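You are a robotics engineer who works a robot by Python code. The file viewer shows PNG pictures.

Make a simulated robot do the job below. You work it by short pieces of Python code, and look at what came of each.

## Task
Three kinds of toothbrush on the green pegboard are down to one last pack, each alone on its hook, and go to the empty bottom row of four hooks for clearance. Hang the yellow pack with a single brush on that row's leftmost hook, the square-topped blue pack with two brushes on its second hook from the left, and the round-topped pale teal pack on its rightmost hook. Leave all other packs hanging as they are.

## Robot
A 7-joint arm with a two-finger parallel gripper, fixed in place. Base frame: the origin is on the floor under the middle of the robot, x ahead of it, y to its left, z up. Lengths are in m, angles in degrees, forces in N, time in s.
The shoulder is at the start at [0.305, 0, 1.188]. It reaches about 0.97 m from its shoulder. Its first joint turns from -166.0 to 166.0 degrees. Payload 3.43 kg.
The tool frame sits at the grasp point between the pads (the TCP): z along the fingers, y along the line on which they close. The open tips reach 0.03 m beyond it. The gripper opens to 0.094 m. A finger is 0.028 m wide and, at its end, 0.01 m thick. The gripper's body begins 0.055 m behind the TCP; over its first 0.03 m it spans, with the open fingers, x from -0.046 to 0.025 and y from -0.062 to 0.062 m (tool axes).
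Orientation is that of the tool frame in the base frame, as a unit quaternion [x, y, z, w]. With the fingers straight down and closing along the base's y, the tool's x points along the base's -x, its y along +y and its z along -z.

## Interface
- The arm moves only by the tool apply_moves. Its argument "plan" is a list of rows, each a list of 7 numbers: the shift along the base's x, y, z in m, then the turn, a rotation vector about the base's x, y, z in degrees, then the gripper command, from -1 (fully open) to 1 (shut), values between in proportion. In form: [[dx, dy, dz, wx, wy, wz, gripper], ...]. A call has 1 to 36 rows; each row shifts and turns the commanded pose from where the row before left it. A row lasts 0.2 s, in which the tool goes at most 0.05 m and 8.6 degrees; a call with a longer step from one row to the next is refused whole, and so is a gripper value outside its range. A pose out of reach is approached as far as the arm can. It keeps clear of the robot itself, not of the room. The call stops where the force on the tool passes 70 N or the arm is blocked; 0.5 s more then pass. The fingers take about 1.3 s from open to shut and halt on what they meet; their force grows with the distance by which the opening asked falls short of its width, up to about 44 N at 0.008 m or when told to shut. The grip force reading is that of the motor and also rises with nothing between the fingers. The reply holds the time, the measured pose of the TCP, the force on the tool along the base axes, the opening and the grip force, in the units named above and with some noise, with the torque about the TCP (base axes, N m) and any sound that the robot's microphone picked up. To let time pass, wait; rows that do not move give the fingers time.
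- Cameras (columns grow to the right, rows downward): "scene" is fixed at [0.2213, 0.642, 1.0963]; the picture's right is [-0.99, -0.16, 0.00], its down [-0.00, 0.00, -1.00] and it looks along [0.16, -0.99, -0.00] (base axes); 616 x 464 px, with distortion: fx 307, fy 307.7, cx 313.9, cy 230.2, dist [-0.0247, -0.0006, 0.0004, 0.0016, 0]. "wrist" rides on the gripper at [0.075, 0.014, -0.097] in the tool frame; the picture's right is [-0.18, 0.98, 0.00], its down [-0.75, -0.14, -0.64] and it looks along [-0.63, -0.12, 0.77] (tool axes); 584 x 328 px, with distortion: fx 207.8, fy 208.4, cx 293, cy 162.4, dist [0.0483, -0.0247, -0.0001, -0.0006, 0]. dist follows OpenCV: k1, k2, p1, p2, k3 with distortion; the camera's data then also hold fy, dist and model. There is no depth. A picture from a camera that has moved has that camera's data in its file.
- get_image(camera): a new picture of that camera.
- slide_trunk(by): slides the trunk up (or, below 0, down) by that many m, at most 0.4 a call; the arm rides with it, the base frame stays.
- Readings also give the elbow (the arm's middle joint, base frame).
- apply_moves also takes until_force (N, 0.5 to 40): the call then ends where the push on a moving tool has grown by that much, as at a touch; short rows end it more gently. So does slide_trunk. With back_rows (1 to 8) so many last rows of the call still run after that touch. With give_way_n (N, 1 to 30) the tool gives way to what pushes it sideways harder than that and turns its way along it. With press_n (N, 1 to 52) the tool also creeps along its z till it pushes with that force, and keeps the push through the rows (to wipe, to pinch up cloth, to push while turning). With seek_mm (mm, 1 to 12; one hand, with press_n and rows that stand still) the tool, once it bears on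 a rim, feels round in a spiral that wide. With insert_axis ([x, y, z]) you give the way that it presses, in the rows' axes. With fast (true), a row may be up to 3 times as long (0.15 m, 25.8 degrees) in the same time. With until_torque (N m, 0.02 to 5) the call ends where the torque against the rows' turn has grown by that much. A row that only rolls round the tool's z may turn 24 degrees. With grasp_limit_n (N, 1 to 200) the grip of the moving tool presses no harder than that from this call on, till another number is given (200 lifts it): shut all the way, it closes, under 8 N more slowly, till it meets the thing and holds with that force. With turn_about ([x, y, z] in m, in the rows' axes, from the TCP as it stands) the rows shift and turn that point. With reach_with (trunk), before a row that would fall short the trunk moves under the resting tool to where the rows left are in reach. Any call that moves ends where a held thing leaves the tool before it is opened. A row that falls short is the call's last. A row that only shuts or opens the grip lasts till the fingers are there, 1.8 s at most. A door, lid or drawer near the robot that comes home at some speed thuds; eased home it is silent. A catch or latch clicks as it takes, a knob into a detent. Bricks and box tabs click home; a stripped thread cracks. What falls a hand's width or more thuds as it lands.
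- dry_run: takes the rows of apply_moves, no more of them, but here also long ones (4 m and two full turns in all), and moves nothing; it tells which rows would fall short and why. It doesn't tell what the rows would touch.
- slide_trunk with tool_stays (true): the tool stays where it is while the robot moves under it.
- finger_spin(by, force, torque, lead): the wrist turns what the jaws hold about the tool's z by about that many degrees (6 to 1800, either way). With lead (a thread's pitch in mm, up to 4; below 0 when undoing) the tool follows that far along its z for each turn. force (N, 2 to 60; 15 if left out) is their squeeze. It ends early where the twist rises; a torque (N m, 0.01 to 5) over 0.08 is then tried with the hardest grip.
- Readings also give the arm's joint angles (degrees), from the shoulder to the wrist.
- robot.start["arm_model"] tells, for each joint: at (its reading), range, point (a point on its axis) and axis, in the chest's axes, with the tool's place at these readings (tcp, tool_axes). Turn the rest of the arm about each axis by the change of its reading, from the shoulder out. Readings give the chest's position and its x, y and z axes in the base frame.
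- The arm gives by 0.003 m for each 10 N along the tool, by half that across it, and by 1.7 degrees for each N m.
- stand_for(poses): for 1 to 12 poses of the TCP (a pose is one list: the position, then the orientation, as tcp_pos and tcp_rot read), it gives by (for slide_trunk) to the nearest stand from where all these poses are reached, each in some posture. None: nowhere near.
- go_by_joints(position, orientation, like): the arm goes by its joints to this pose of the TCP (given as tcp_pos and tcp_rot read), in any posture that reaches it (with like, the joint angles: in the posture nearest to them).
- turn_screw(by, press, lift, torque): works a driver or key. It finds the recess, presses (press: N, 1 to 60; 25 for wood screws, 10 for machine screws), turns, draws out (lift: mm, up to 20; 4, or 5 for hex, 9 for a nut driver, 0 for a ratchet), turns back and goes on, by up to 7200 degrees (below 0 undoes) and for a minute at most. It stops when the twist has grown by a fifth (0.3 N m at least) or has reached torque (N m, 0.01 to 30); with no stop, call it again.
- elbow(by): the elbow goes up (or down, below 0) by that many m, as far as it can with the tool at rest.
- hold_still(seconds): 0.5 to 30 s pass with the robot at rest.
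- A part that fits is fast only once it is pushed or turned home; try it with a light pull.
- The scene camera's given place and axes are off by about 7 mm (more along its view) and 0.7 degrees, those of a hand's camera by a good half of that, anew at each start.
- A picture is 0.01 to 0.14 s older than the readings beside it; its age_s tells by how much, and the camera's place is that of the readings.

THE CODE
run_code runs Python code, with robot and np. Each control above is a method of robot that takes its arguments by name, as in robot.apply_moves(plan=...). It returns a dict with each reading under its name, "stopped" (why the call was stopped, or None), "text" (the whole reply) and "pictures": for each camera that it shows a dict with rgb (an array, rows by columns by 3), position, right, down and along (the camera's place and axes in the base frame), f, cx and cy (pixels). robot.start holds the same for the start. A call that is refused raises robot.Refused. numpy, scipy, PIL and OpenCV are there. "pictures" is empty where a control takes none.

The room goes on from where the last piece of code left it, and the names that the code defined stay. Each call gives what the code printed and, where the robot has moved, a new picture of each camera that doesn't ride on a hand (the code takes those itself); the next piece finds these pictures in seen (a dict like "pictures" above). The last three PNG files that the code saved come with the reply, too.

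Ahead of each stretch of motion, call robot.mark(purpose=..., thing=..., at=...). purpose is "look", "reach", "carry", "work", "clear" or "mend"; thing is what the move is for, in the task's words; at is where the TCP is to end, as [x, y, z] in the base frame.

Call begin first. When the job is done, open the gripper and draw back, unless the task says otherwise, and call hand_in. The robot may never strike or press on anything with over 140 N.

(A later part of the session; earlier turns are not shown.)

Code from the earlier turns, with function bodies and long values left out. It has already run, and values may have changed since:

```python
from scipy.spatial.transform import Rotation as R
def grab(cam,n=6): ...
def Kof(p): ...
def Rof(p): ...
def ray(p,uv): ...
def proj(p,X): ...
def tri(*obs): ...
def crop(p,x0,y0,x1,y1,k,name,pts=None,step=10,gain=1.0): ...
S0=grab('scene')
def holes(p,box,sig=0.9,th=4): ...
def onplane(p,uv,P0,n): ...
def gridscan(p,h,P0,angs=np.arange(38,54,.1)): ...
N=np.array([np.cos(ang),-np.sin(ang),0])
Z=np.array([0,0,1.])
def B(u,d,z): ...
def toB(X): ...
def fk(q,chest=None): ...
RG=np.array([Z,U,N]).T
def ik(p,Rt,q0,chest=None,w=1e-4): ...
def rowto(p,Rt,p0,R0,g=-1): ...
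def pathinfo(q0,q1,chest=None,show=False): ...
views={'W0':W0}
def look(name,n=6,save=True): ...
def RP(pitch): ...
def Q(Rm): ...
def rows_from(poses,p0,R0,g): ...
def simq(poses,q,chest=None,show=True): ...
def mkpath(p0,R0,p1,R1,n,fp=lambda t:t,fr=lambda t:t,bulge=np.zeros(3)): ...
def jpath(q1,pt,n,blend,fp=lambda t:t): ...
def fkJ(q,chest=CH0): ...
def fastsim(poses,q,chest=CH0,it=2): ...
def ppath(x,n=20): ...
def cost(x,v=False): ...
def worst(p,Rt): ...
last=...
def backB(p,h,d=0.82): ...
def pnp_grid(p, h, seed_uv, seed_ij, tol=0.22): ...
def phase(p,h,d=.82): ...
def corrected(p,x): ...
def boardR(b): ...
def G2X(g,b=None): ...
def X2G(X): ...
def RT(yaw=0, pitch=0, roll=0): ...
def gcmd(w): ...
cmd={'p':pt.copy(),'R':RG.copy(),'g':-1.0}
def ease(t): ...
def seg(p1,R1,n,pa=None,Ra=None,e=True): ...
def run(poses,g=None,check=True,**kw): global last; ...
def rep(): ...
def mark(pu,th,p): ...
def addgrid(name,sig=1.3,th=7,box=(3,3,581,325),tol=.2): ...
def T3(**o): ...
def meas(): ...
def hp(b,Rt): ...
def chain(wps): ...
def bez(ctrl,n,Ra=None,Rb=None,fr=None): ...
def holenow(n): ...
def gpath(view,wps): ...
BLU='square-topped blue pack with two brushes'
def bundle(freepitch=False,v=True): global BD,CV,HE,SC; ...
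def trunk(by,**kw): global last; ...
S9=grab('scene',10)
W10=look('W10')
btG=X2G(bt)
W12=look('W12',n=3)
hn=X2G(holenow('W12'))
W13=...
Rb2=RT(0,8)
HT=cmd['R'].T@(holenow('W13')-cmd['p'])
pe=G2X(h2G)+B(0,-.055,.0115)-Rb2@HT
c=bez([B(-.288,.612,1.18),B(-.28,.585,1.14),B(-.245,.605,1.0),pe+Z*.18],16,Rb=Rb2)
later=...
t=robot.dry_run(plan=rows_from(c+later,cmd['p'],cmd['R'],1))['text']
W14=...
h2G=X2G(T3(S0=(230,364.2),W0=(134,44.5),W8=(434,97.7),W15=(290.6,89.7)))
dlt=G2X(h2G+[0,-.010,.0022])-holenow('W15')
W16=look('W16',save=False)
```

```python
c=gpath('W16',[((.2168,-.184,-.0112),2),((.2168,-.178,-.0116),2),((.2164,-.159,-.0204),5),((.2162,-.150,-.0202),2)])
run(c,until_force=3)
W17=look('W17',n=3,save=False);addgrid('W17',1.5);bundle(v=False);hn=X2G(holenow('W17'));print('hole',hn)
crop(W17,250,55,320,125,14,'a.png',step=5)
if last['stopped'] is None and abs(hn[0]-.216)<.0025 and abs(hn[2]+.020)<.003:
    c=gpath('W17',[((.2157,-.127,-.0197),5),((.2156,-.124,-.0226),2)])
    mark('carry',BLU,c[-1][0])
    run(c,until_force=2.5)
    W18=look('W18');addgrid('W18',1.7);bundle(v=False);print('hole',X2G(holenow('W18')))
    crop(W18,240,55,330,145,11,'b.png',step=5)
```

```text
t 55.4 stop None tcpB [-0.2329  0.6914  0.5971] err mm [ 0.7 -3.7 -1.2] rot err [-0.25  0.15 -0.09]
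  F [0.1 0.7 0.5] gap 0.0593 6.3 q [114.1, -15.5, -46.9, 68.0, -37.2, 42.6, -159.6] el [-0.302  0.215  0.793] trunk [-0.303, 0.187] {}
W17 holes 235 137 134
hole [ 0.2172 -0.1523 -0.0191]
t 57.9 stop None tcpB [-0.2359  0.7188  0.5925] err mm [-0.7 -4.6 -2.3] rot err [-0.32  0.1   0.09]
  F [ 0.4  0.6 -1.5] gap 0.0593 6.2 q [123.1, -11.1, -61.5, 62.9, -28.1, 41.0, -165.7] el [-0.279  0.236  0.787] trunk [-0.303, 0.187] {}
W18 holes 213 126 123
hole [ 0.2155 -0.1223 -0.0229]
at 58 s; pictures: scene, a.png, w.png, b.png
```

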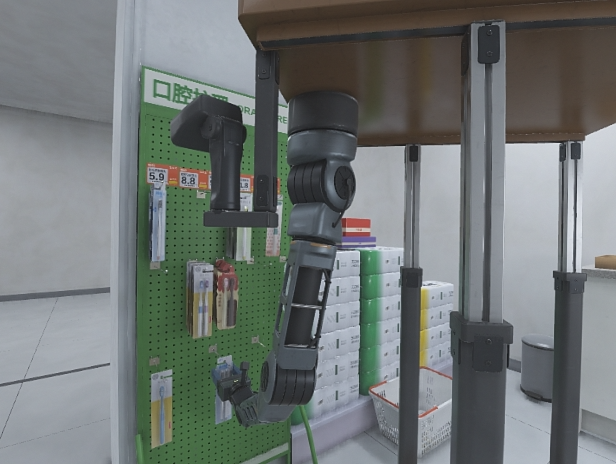

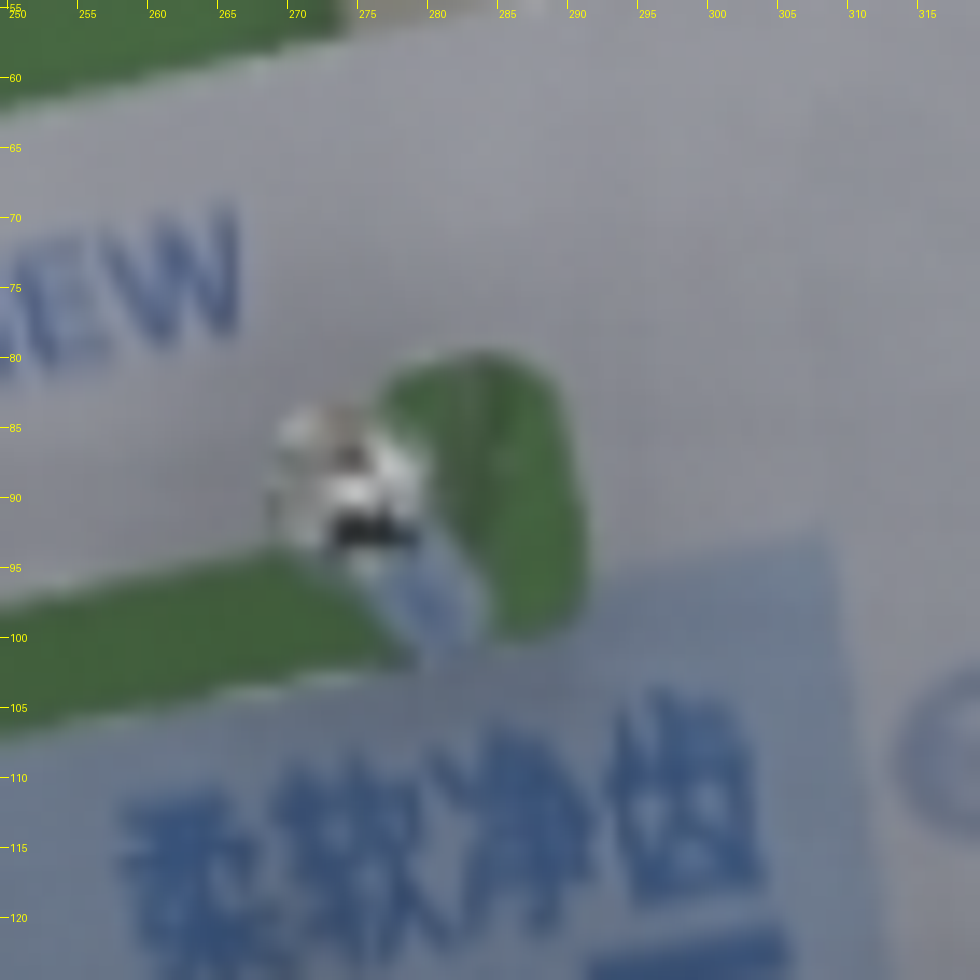

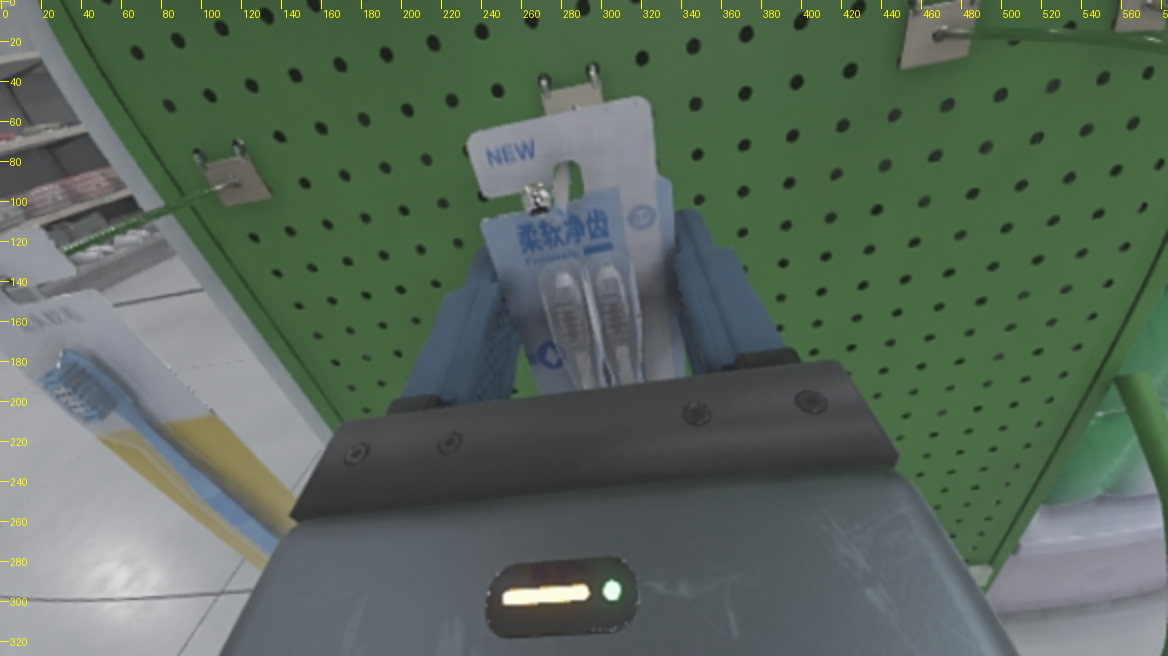

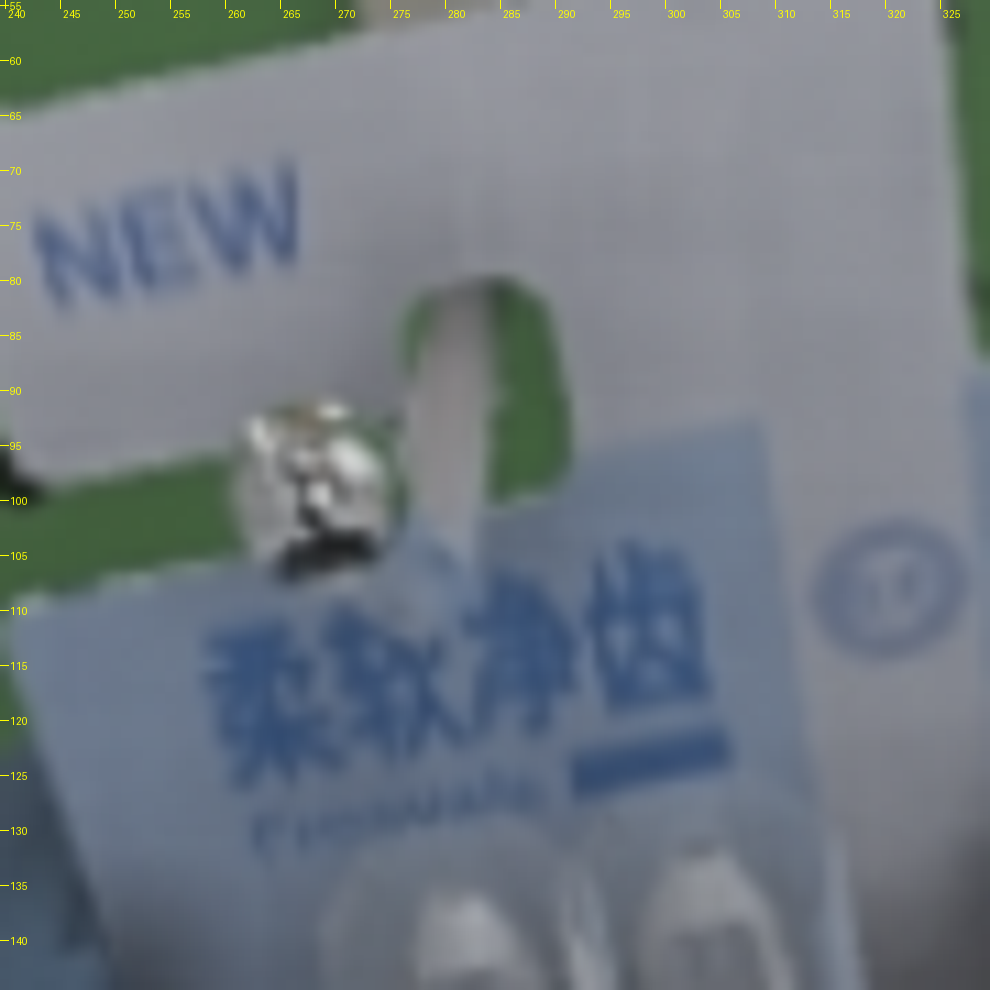

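```python
crop(S9,272,250,312,320,14,'a.png',step=5)
crop(W13,484,200,584,310,9,'b.png',step=5)
crop(W14,440,0,584,230,5,'c.png',step=10)
```

```text
at 58 s; pictures: a.png, b.png, c.png
```

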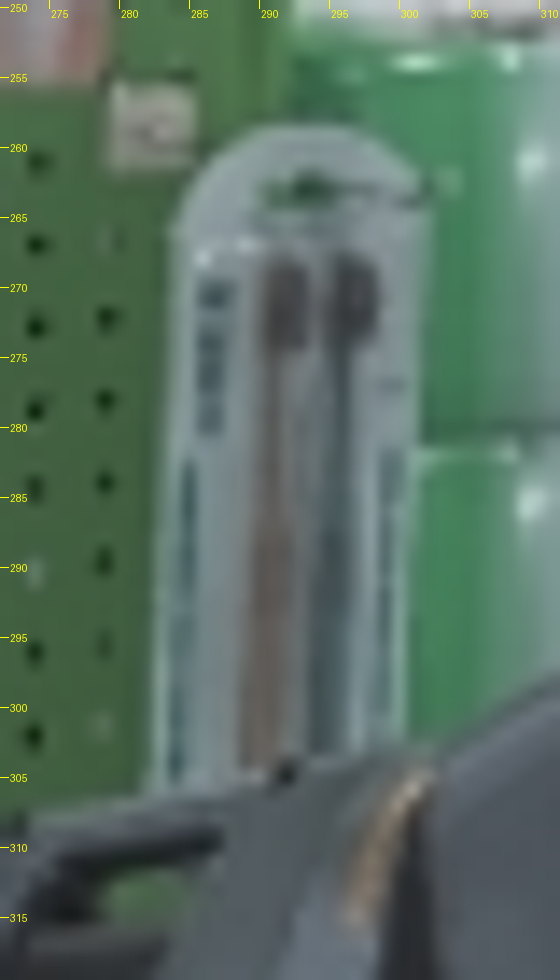

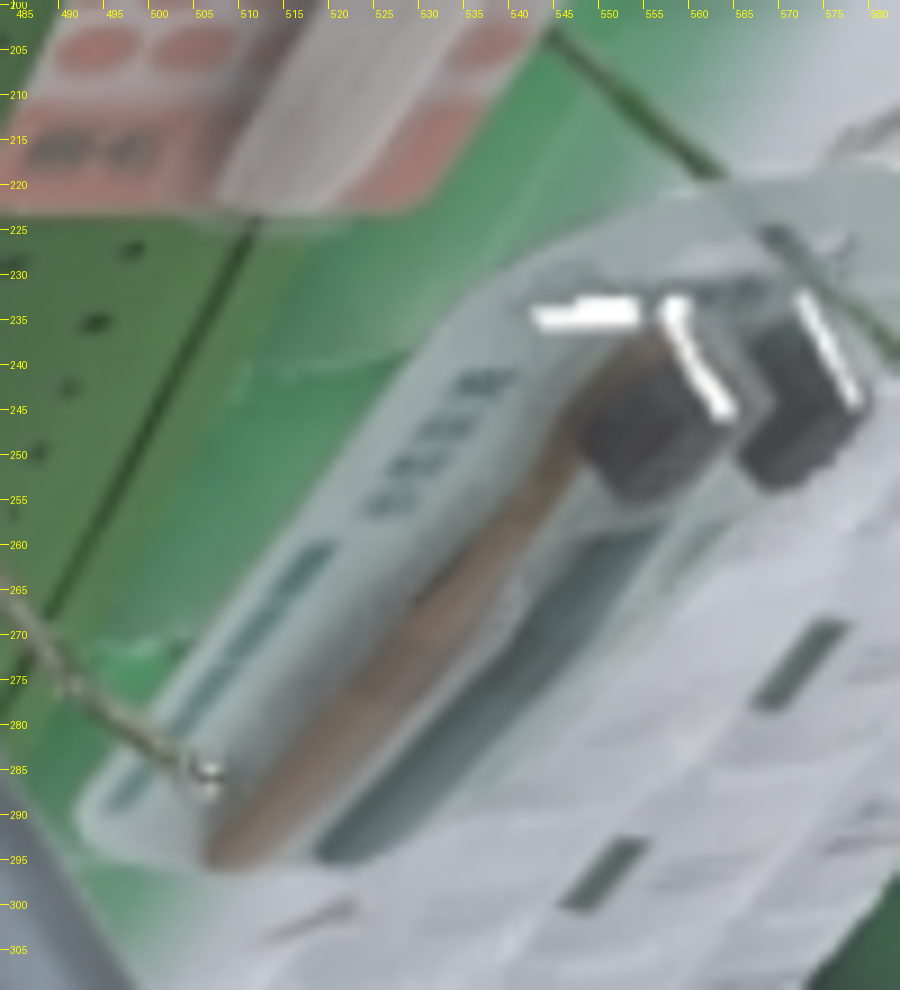

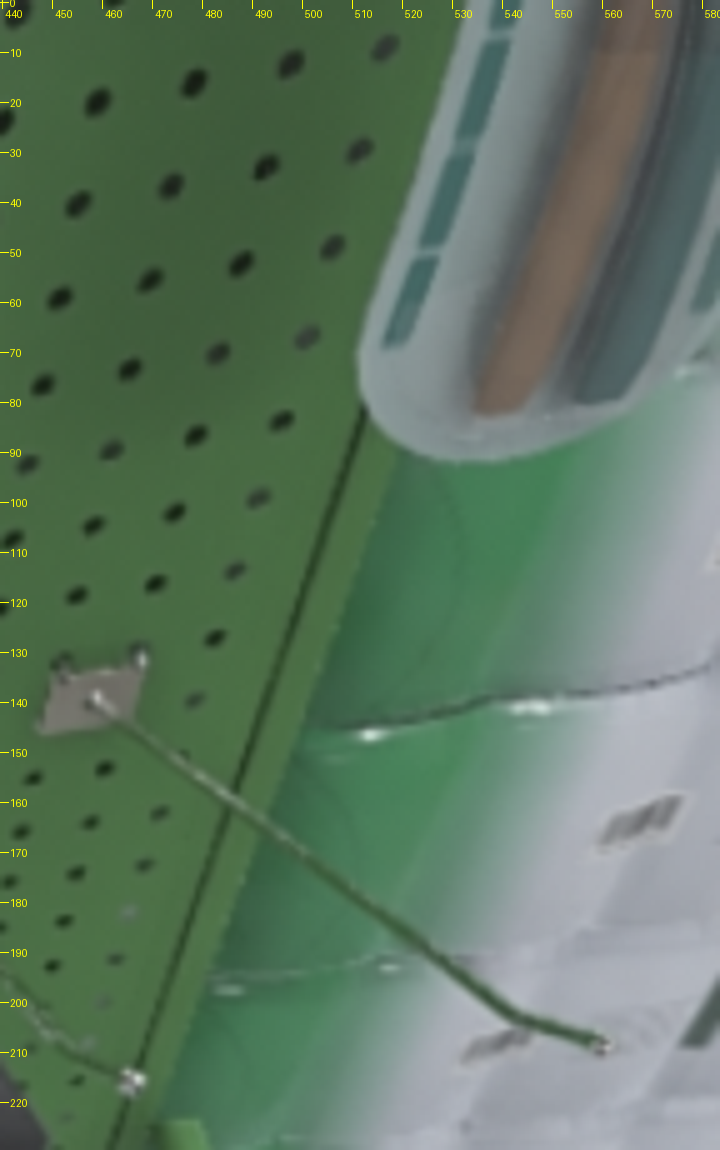

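```python
print('h2',X2G(T3(W8=(434,97.7),W16=(286.7,87),W17=(274.5,89.5),W18=(268.3,99.3))))
print('h4');h4G=X2G(T3(S0=(299.3,347.3),W14=(559.7,208.3)));print(h4G)
print('teal hole');th=T3(S0=(293.5,262.7),W13=(569.3,225.7));print(X2G(th))
print('stripe bottom');T3(S0=(283.8,307),W13=(495.5,289.5),W14=(518,69));print('stripe top');T3(S0=(285.1,282),W13=(519.5,259.7))
print(backB(CV['S0'],[(283.3,270),(302,270)],toB(th)[1]),backB(CV['S0'],(303.5,262.5),.676))
print(X2G(th), toB(th))
```

```text
[-0.2346  0.6753  0.6381] [-0.2  0.5  0.2  0.4  0.3 -0.4 -0.3 -0.1]
h2 [ 0.2165 -0.1786 -0.012 ]
h4
   [0.0358 0.6704 0.6392] [ 0.3 -0.3 -0.1  0.1]
[ 0.4869 -0.1834 -0.0109]
teal hole
   [0.0556 0.7504 0.952 ] [ 0.2 -0.1 -0.1  0. ]
[ 0.5067 -0.1034  0.3018]
stripe bottom
   [0.0177 0.7605 0.7731] [-0.1  0.5  0.4  0.  -0.2 -0.2]
stripe top
   [0.0181 0.7545 0.8759] [-0.2  0.1  0.1 -0. ]
[[0.0073 0.7504 0.9251]
 [0.0967 0.7504 0.9193]] [[0.0526 0.676  0.9595]]
[ 0.5067 -0.1034  0.3018] [0.0556 0.7504 0.952 ]
at 58 s; pictures: none, as the robot has not moved
```

```python
sl=T3(S0=(283.8,307),W13=(495.5,289.5),W14=(518,69));sr=T3(S0=(298,304),W14=(580.5,62));stp=T3(S0=(285.1,282),W13=(519.5,259.7))
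nt=np.cross(sr-sl,stp-sl);nt/=np.linalg.norm(nt);nt*=np.sign(nt@N);print(toB(nt))
for n,uv in [('W14',(531,0)),('W14',(514,56)),('S0',(283.3,270)),('S0',(302,270)),('S0',(282,300)),('S0',(300.3,298)),('W13',(520,250.5)),('W13',(569.3,225.7))]: print(n,uv,toB(onplane(CV[n],uv,sl,nt)))
crop(S0,272,250,312,320,14,'a.png',step=5)
crop(W10,484,190,584,300,9,'b.png',step=5)
```

```text
[0.0177 0.7605 0.7731] [-0.1  0.5  0.4  0.  -0.2 -0.2]
   [0.0811 0.752  0.7736] [ 0.1  1.7 -0.  -0.5]
   [0.0181 0.7545 0.8759] [-0.2  0.1  0.1 -0. ]
[0.1325 0.9895 0.0572]
W14 (531, 0) [0.0086 0.7578 0.8404]
W14 (514, 56) [0.0092 0.7608 0.788 ]
S0 (283.3, 270) [0.0088 0.7529 0.9247]
S0 (302, 270) [0.0911 0.7422 0.9206]
S0 (282, 300) [0.0088 0.7599 0.8045]
S0 (300.3, 298) [0.0893 0.7491 0.8049]
W13 (520, 250.5) [0.0094 0.7542 0.9017]
W13 (569.3, 225.7) [0.048  0.7457 0.9588]
at 58 s; pictures: a.png, b.png
```

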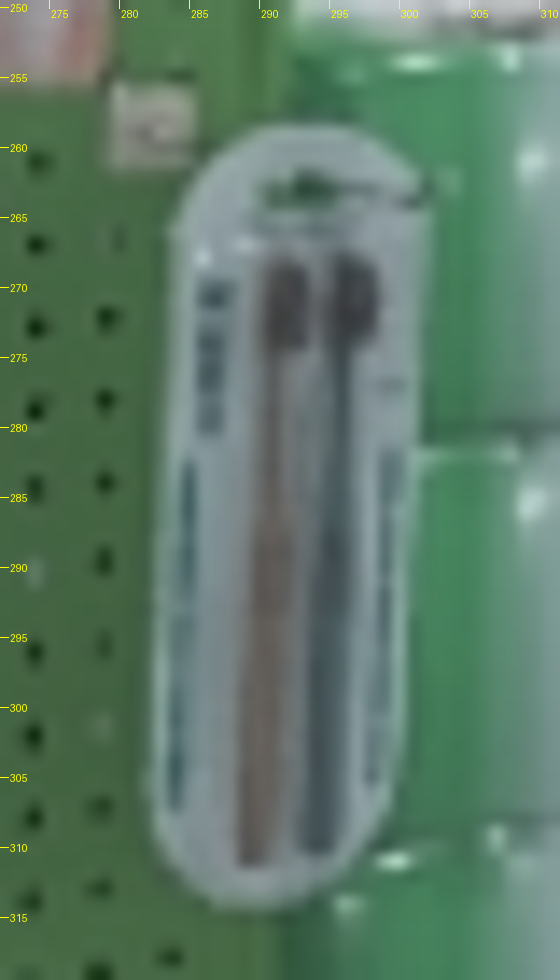

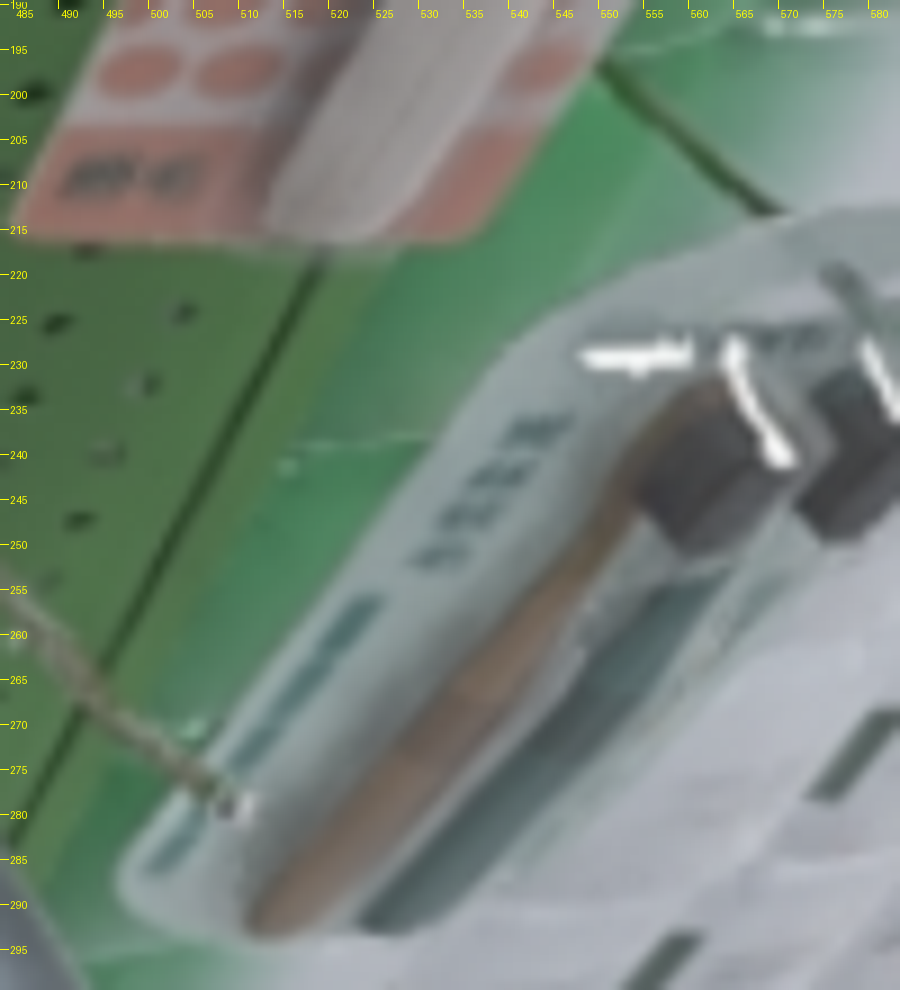

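```python
print('brace top');T3(S0=(293,385),W15=(501,161),W8=(545.5,144),W14=(475,226))
TEA='round-topped pale teal pack'
cb=toB(cmd['p']);pa=B(cb[0],.625,cb[2])
c1=[(cmd['p'],cmd['R'])]+seg(pa,cmd['R'],6)
Rt0=RT(-3,0);pe=B(.052,.645,.925)
sv=dict(cmd);cmd['p']=pa
c2=bez([B(-.21,.59,.62),B(.0,.59,.86),B(.052,.595,.925),pe],17,Rb=Rt0);cmd.update(sv)
print(toB(np.array([p for p,_ in c2])))
later=[(B(.052,.745,.912),RG),(B(.052,.61,.93),RG),(B(.036,.61,.61),RG),(B(.036,.725,.585),RG)]
t=robot.dry_run(plan=rows_from(c1+c2+later,cmd['p'],cmd['R'],-1))['text'];print(t)
if 'every' in t:
    mark('clear',BLU,pa);run(c1,g=[gcmd(.082)]+[-1]*6,check=False)
    mark('reach',TEA,B(.052,.74,.912));run(c2,check=False)
    W19=look('W19');addgrid('W19',1.3);bundle()
    crop(W19,225,5,355,135,8,'a.png',step=5)
```

```text
brace top
   [0.1196 0.847  0.3932] [-0.5  0.3 -0.4  0.4  0.7  0.3  0.  -0.8]
[[-0.2292  0.6196  0.6011]
 [-0.2187  0.6142  0.6126]
 [-0.2043  0.6096  0.6286]
 [-0.1867  0.6056  0.6483]
 [-0.1667  0.6024  0.671 ]
 [-0.1447  0.5998  0.696 ]
 [-0.1213  0.5979  0.7227]
 [-0.0971  0.5968  0.7504]
 [-0.0727  0.5965  0.7785]
 [-0.0487  0.597   0.8064]
 [-0.0255  0.5985  0.8333]
 [-0.0039  0.6012  0.8586]
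 [ 0.0157  0.6054  0.8815]
 [ 0.0323  0.6119  0.9013]
 [ 0.0449  0.6218  0.9163]
 [ 0.051   0.6349  0.9238]
 [ 0.052   0.645   0.925 ]]
every row is in reach
t 60.5 stop None tcpB [-0.2359  0.6224  0.5914] err mm [-0.7 -2.6 -3.4] rot err [-0.08 -0.06  0.16]
  F [0.2 0.5 0.1] gap 0.0936 0.0 q [104.8, -23.0, -29.9, 74.0, -46.1, 48.8, -154.0] el [-0.336  0.17   0.804] trunk [-0.303, 0.187] {}
t 64.6 stop None tcpB [0.0531 0.6418 0.923 ] err mm [ 1.1 -3.2 -2. ] rot err [ 0.1  -0.05  0.2 ]
  F [-0.6  0.1  0.5] gap 0.0936 0.0 q [76.9, -4.6, 16.7, 123.5, -114.3, 51.6, -51.9] el [-0.204  0.215  0.784] trunk [-0.303, 0.187] {}
W19 holes 75 65 63
board [-0.4509  0.8535  0.6504] -0.02 0.025 sd [0.8558 1.4309 1.3514]
HE [-0.3255  1.9517 -8.8376] [-0.3154 -0.3448  0.1087] sd [0.5738 0.6058 1.9612]
W17 134 rms 0.13 [-0.36  1.69  0.17 -0.   -0.06  0.04]
W18 123 rms 0.14 [ 1.56 -0.68  0.52  0.04  0.04 -0.03]
W19 63 rms 0.11 [-0.46 -0.82 -0.45  0.03  0.08  0.03]
at 65 s; pictures: scene, w.png, a.png
```

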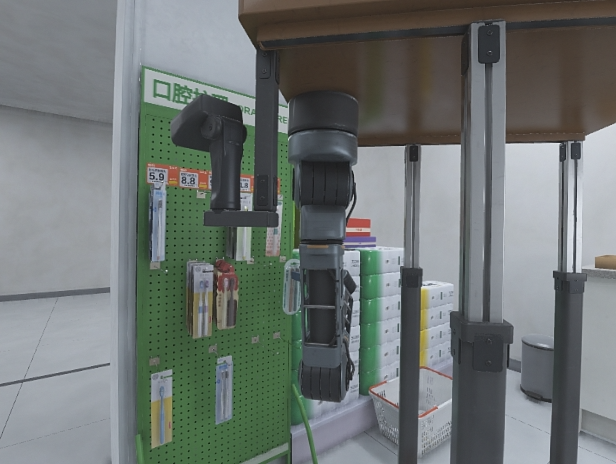

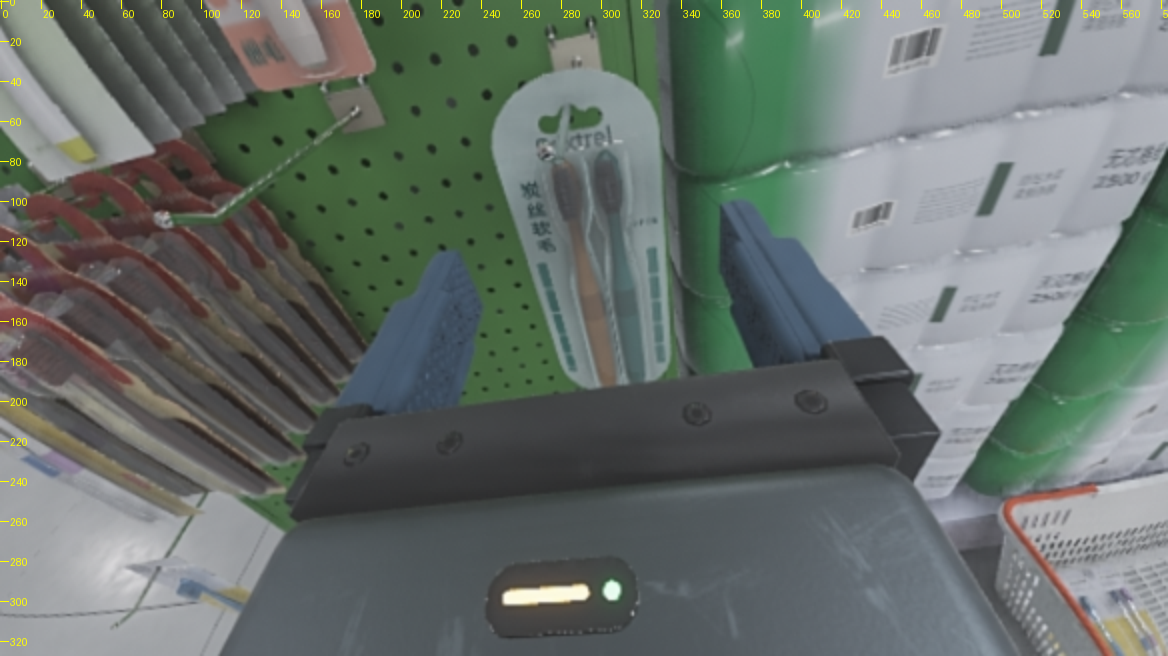

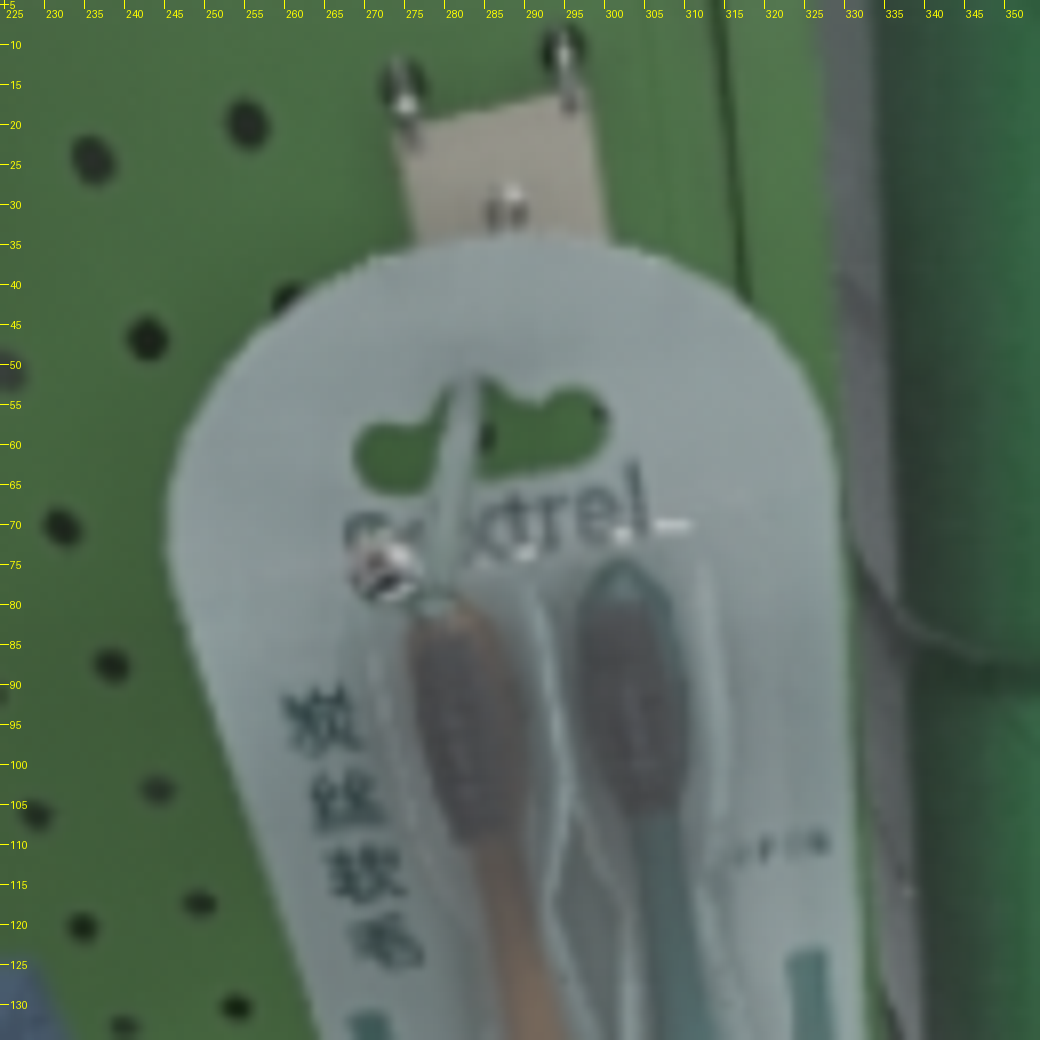

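```python
a=T3(S0=(285.1,282),W13=(519.5,259.7),W10=(524.3,255.5),W19=(270.3,130.7));b=T3(S0=(299.3,281.3),W19=(325.3,123))
sl=T3(S0=(283.8,307.3),W13=(495.5,289.5),W14=(518,69),W19=(285.5,184.5));sr=T3(S0=(298,305.7),W14=(580.5,62),W19=(330,180))
print('ball');tb=T3(S0=(303.5,262.5),W19=(271.7,75.3));print(X2G(tb))
for yaw in (-8,-4,0,4):
    nt=RT(yaw,3.3)[:,2];print(yaw)
    for k,uv in {'sL':(270.3,130.7),'sR':(325.3,123),'L':(252.3,100),'R':(330.7,92),'L2':(262.7,130),'R2':(332.3,125),'notch':(283.3,51.3),'bot':(285.5,64.5),'sl':(268.5,62),'sr':(300.7,57),'st':(274,57.3),'sb':(275,66.3)}.items(): print('  ',k,toB(onplane(CV['W19'],uv,a,nt)))
crop(W19,255,115,345,195,12,'a.png',step=5)
```

```text
[0.0196 0.7554 0.8744] [-0.1  0.4 -0.2 -0.2  0.4 -0.1 -0.1  0.1]
   [0.0861 0.7514 0.8729] [ 0.2  0.2 -0.  -0.1]
   [0.0176 0.7601 0.7737] [-0.1  0.2  0.3 -0.1 -0.4 -0.4  0.4  0.6]
   [0.0851 0.7553 0.7725] [ 0.4  0.  -0.3 -0.4  0.3  0.5]
ball
   [0.0471 0.6679 0.9616] [-0.1 -0.2  0.   0. ]
[ 0.4981 -0.1855  0.3112]
-8
   sL [0.0198 0.7554 0.8745]
   sR [0.0855 0.7461 0.876 ]
   L [0.0109 0.7542 0.9161]
   R [0.0937 0.7428 0.912 ]
   L2 [0.0109 0.7565 0.8768]
   R2 [0.0931 0.7452 0.8721]
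   notch [0.0543 0.7458 0.9569]
   bot [0.0539 0.7465 0.9456]
   sl [0.0386 0.7483 0.9504]
   sr [0.069  0.7441 0.9496]
   st [0.0448 0.7473 0.9535]
   sb [0.0437 0.7479 0.9457]
-4
   sL [0.0198 0.7554 0.8745]
   sR [0.0861 0.7509 0.8732]
   L [0.0111 0.7536 0.9163]
   R [0.0945 0.7482 0.9098]
   L2 [0.0111 0.7559 0.8772]
   R2 [0.0939 0.7506 0.8689]
   notch [0.0543 0.7483 0.9564]
   bot [0.0538 0.749  0.945 ]
   sl [0.0385 0.7497 0.9501]
   sr [0.0691 0.7477 0.9487]
   st [0.0446 0.7491 0.9531]
   sb [0.0436 0.7497 0.9452]
0
   sL [0.0198 0.7554 0.8745]
   sR [0.0866 0.7557 0.8704]
   L [0.0112 0.753  0.9166]
   R [0.0953 0.7535 0.9075]
   L2 [0.0112 0.7553 0.8775]
   R2 [0.0947 0.7559 0.8656]
   notch [0.0542 0.7507 0.9559]
   bot [0.0538 0.7514 0.9443]
   sl [0.0384 0.7511 0.9498]
   sr [0.0693 0.7512 0.9479]
   st [0.0445 0.7509 0.9527]
   sb [0.0435 0.7514 0.9448]
4
   sL [0.0198 0.7554 0.8745]
   sR [0.0872 0.7606 0.8675]
   L [0.0114 0.7524 0.9168]
   R [0.0962 0.759  0.9052]
   L2 [0.0113 0.7547 0.8778]
   R2 [0.0956 0.7615 0.8623]
   notch [0.0541 0.7532 0.9554]
   bot [0.0537 0.7538 0.9437]
   sl [0.0382 0.7524 0.9495]
   sr [0.0694 0.7547 0.947 ]
   st [0.0444 0.7527 0.9523]
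   sb [0.0433 0.7531 0.9444]
at 65 s; pictures: a.png
```

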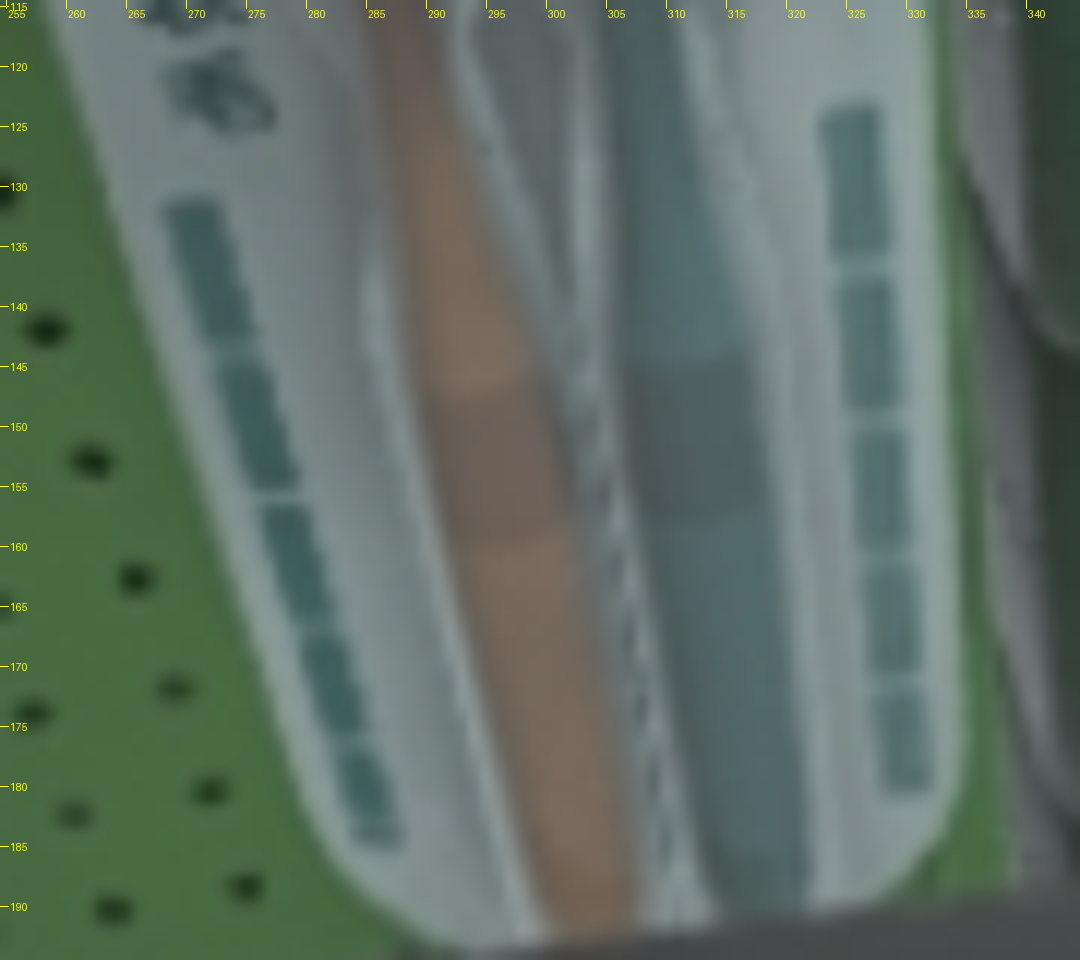

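```python
def tcpvis(n):
    c=corrected(views[n],HE);return CV[n]['position']+Rof(CV[n])@Rof(c).T@(views[n]['tcp']-c['position'])
Rt1=RT(-4,0);ct=G2X(X2G(B(.0528,.751,.912)));ctG=X2G(ct);pg=ct-.014*Rt1[:,2]
print('grip centre check',[R.from_quat(views[n]['rot']).as_matrix().T@(holenow(n)-tcpvis(n)) for n in ('W13','W15')])
o=tcpvis('W19')-cmd['p'];print('offset',toB(o))
mark('reach',TEA,pg)
run(seg(pg-.030*Rt1[:,2]-o,Rt1,6))
W20=look('W20',n=4);addgrid('W20',1.6);bundle(v=False)
pg=G2X(ctG)-.014*Rt1[:,2];d=pg-tcpvis('W20');print('to go in tool axes',Rt1.T@d)
if abs((Rt1.T@d)[1])<.003:
    c=seg(cmd['p']+d,Rt1,4)
    run(c+[c[-1]],g=[-1]*4+[1.0],grasp_limit_n=8)
    W21=look('W21',save=False);addgrid('W21',1.8);bundle(v=False)
    crop(W21,0,0,584,328,2,'b.png',step=20);crop(W21,200,20,370,200,6,'a.png',step=5)
```

```text
grip centre check [array([0.0324, 0.0003, 0.0151]), array([ 0.0333, -0.0005,  0.0159])]
offset [ 0.001  -0.0029 -0.001 ]
t 66.3 stop None tcpB [0.0504 0.7065 0.909 ] err mm [ 1.7 -3.6 -4. ] rot err [ 0.03 -0.08  0.15]
  F [-0.4 -0.1  0.2] gap 0.0936 0.1 q [73.1, 0.8, 13.5, 115.8, -120.2, 44.9, -50.8] el [-0.185  0.252  0.785] trunk [-0.303, 0.187] {}
W20 holes 70 56 54
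to go in tool axes [ 0.0022 -0.0006  0.0317]
t 68.8 stop None tcpB [0.0517 0.7386 0.9111] err mm [ 1.4 -3.2 -4.1] rot err [-0.25 -0.27  0.22]
  F [0.6 1.1 1.5] gap 0.0806 6.7 q [71.7, 4.4, 12.7, 112.2, -122.9, 43.7, -49.7] el [-0.176  0.273  0.788] trunk [-0.303, 0.187] {}
W21 holes 67 49 48
at 69 s; pictures: scene, w.png, b.png, a.png
```

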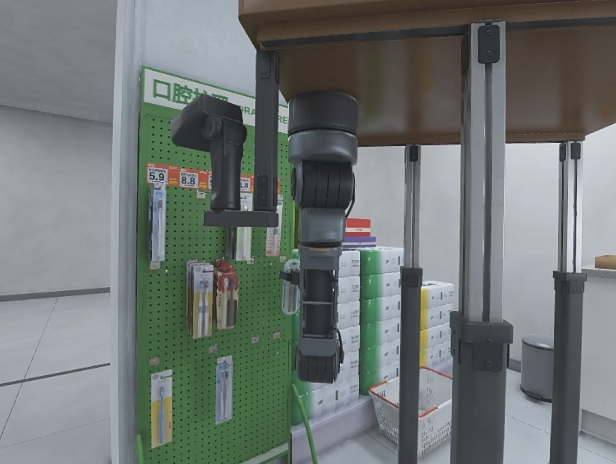

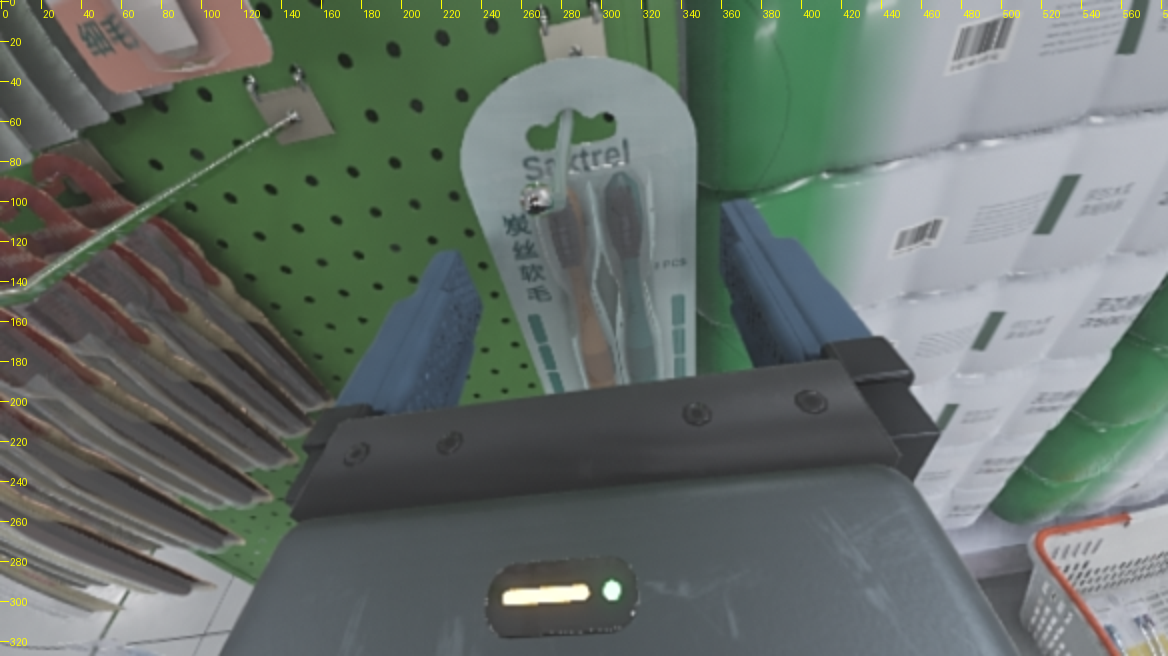

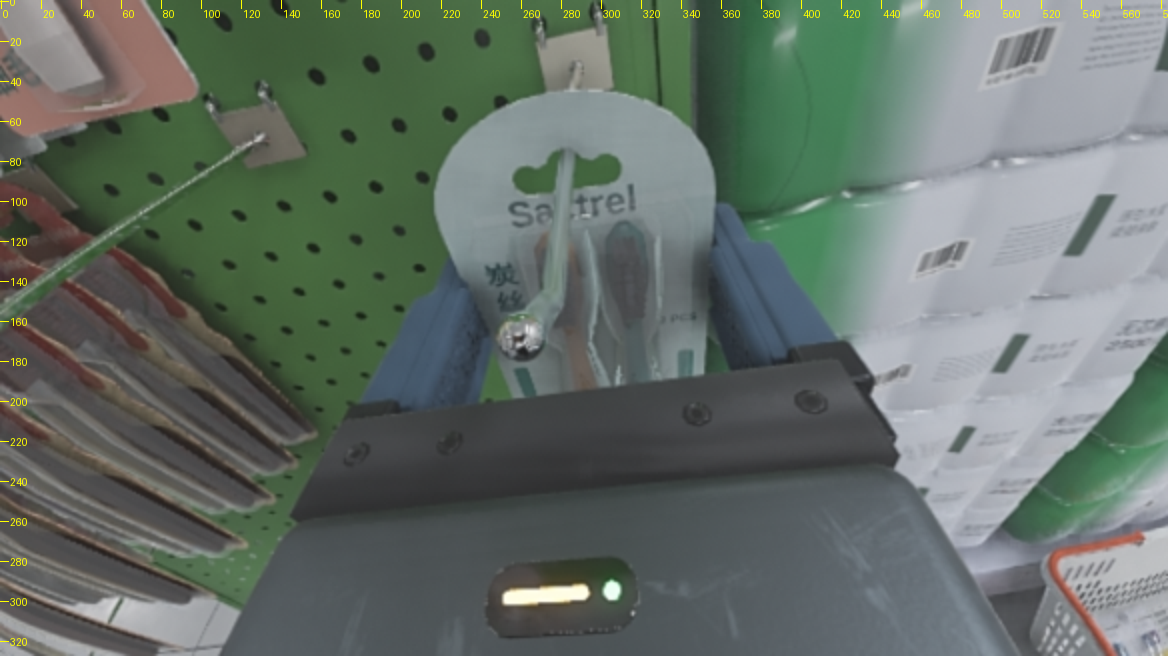

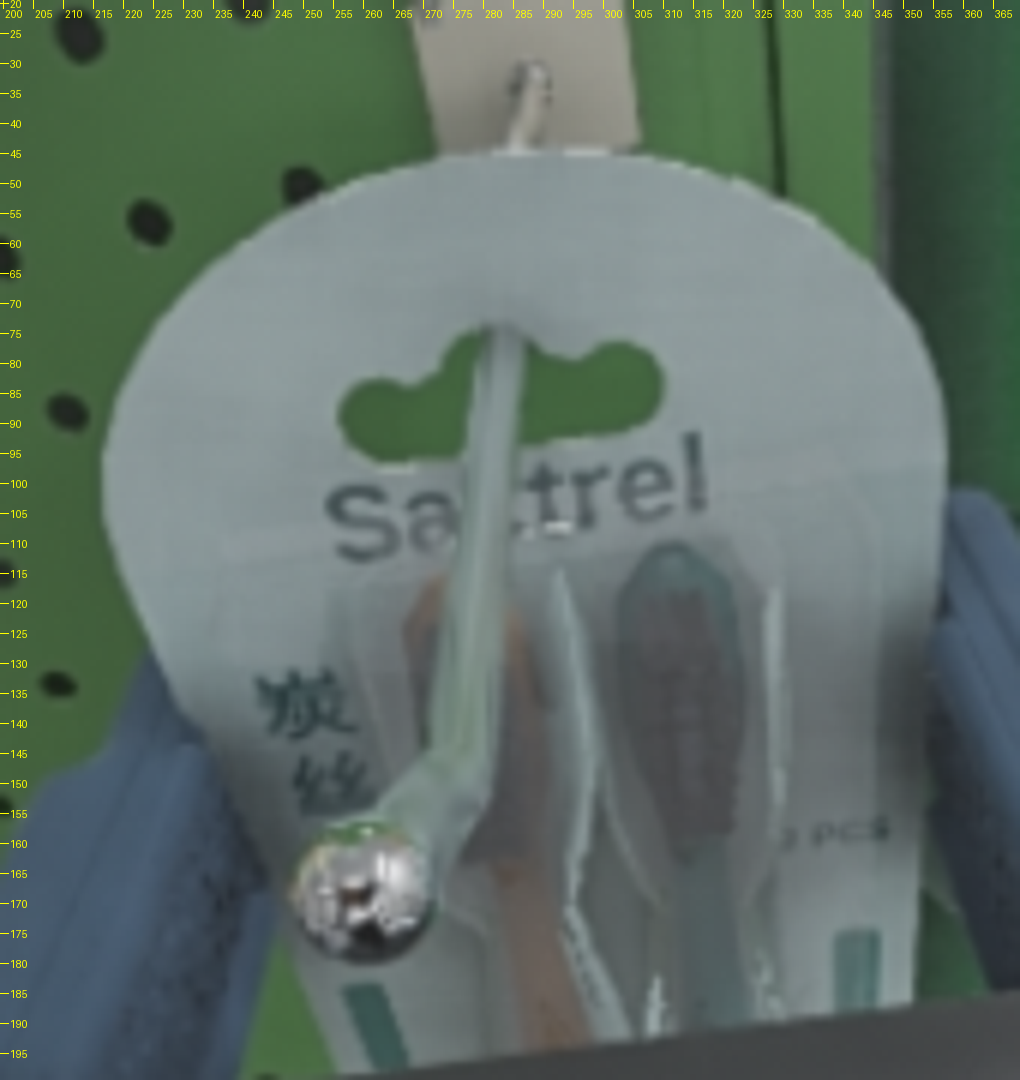

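```python
print('ball');tb=T3(S0=(303.5,262.5),W19=(271.7,75.3),W20=(267.2,99.2),W21=(259.8,168));tbG=X2G(tb);print(tbG,'dia',24/208*(tb-CV['W21']['position'])@CV['W21']['along'])
bb=onplane(CV['W21'],(287.7,33.5),G2X([0,-.003,0]),N);print('base',X2G(bb));nn=np.cross(tb-bb,Z);nn/=np.linalg.norm(nn)
for uv in [(275.5,151),(279,112),(283,78)]: print('wire',X2G(onplane(CV['W21'],uv,bb,nn)))
print('bend',X2G(T3(W19=(278.7,79),W20=(277.5,102),W21=(275.5,151))))
print('slot ends',X2G(T3(W19=(268.5,62),W21=(255.7,89))),X2G(T3(W19=(300.7,57),W21=(310.2,83.5))))
print('stripes',X2G(T3(W19=(270.3,130.7),W21=(260,183.3))),X2G(T3(W19=(325.3,123),W21=(342.3,174.3))))
a=T3(S0=(285.1,282),W13=(519.5,259.7),W10=(524.3,255.5),W19=(270.3,130.7));nt=RT(-4.5,3.3)[:,2]
for k,uv in {'notch':(282.3,73.5),'bot':(284,94),'c':(283.1,84.7),'sl':(255.7,89),'sr':(310.2,83.5),'L':(229,137),'R':(353.7,150)}.items(): print(k,X2G(onplane(CV['W21'],uv,a,nt)))
```

```text
ball
   [0.0475 0.6678 0.9617] [ 0.1 -0.2  0.7 -0.2  0.1  0.3 -0.3 -0.1]
[ 0.4985 -0.1861  0.3114] dia 0.00527119488900498
base [ 0.5126 -0.0032  0.3074]
wire [ 0.4999 -0.1682  0.3022]
wire [ 0.5017 -0.1449  0.3037]
wire [ 0.5045 -0.1081  0.3043]
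   [0.049  0.6847 0.9532] [-0.4  0.4  0.1 -0.4  0.1  0.1]
bend [ 0.5    -0.1691  0.3028]
   [0.0375 0.7494 0.9506] [-1.  -0.3  0.6  0.2]
   [0.0676 0.7467 0.9486] [-1.3  0.8  0.7 -0.5]
slot ends [ 0.4886 -0.1044  0.3003] [ 0.5187 -0.1071  0.2983]
   [0.0189 0.7507 0.8779] [-1.5 -0.1  1.   0.1]
   [0.0836 0.749  0.8739] [-1.7  0.8  1.1 -0.5]
stripes [ 0.4699 -0.1031  0.2276] [ 0.5347 -0.1048  0.2236]
   [0.0194 0.7559 0.8743] [-0.1  0.4 -0.2 -0.2  0.3 -0.  -0.1  0.1]
notch [ 0.5045 -0.1054  0.3057]
bot [ 0.503  -0.1046  0.2945]
c [ 0.5037 -0.1049  0.2998]
sl [ 0.4881 -0.1037  0.3002]
sr [ 0.5184 -0.106   0.2977]
L [ 0.4606 -0.0999  0.2718]
R [ 0.5426 -0.1049  0.245 ]
at 69 s; pictures: none, as the robot has not moved
```

```python
HC=Rof(CV['W21']).T@(onplane(CV['W21'],(283.1,84.7),G2X([0,-.1056,0]),N)-CV['W21']['position']);print(X2G(holenow('W21')))
mark('carry',TEA,B(.036,.715,.588))
run(gpath('W21',[((.5041,-.108,.3034),1),((.5003,-.164,.3030),12)]),until_force=4)
W22=look('W22',n=3,save=False);addgrid('W22',1.5);bundle(v=False);hn=X2G(holenow('W22'));print('hole',hn)
crop(W22,245,50,325,120,12,'a.png',step=5)
if last['stopped'] is None and abs(hn[0]-.5003)<.004 and abs(hn[2]-.303)<.004:
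    run(gpath('W22',[((.5,-.1685,.3032),1),((.4985,-.186,.3117),5),((.4978,-.196,.3142),2)]),until_force=4)
    W23=look('W23');addgrid('W23',1.3);bundle(v=False);print('hole',X2G(holenow('W23')))
    crop(W23,245,50,325,120,12,'b.png',proj(CV['W23'],G2X(tbG)),step=5)
```

```text
[ 0.5037 -0.1058  0.3001]
t 71.8 stop None tcpB [0.0474 0.6802 0.9148] err mm [ 0.5 -3.3 -3.3] rot err [-0.17 -0.24  0.04]
  F [-0.3  0.1 -1.1] gap 0.0805 6.5 q [73.5, -1.9, 15.2, 119.9, -119.4, 47.2, -50.1] el [-0.193  0.233  0.784] trunk [-0.303, 0.187] {}
W22 holes 63 49 47
hole [ 0.4996 -0.1634  0.304 ]
t 73.8 stop None tcpB [0.0475 0.6453 0.9241] err mm [ 2.5 -5.6 -4.2] rot err [-0.32 -0.29  0.04]
  F [-0.4  0.7  0.6] gap 0.0805 6.4 q [74.7, -4.9, 17.1, 124.6, -117.5, 50.0, -49.4] el [-0.207  0.214  0.782] trunk [-0.303, 0.187] {}
W23 holes 58 45 43
hole [ 0.4985 -0.1972  0.3136]
at 74 s; pictures: scene, a.png, w.png, b.png
```

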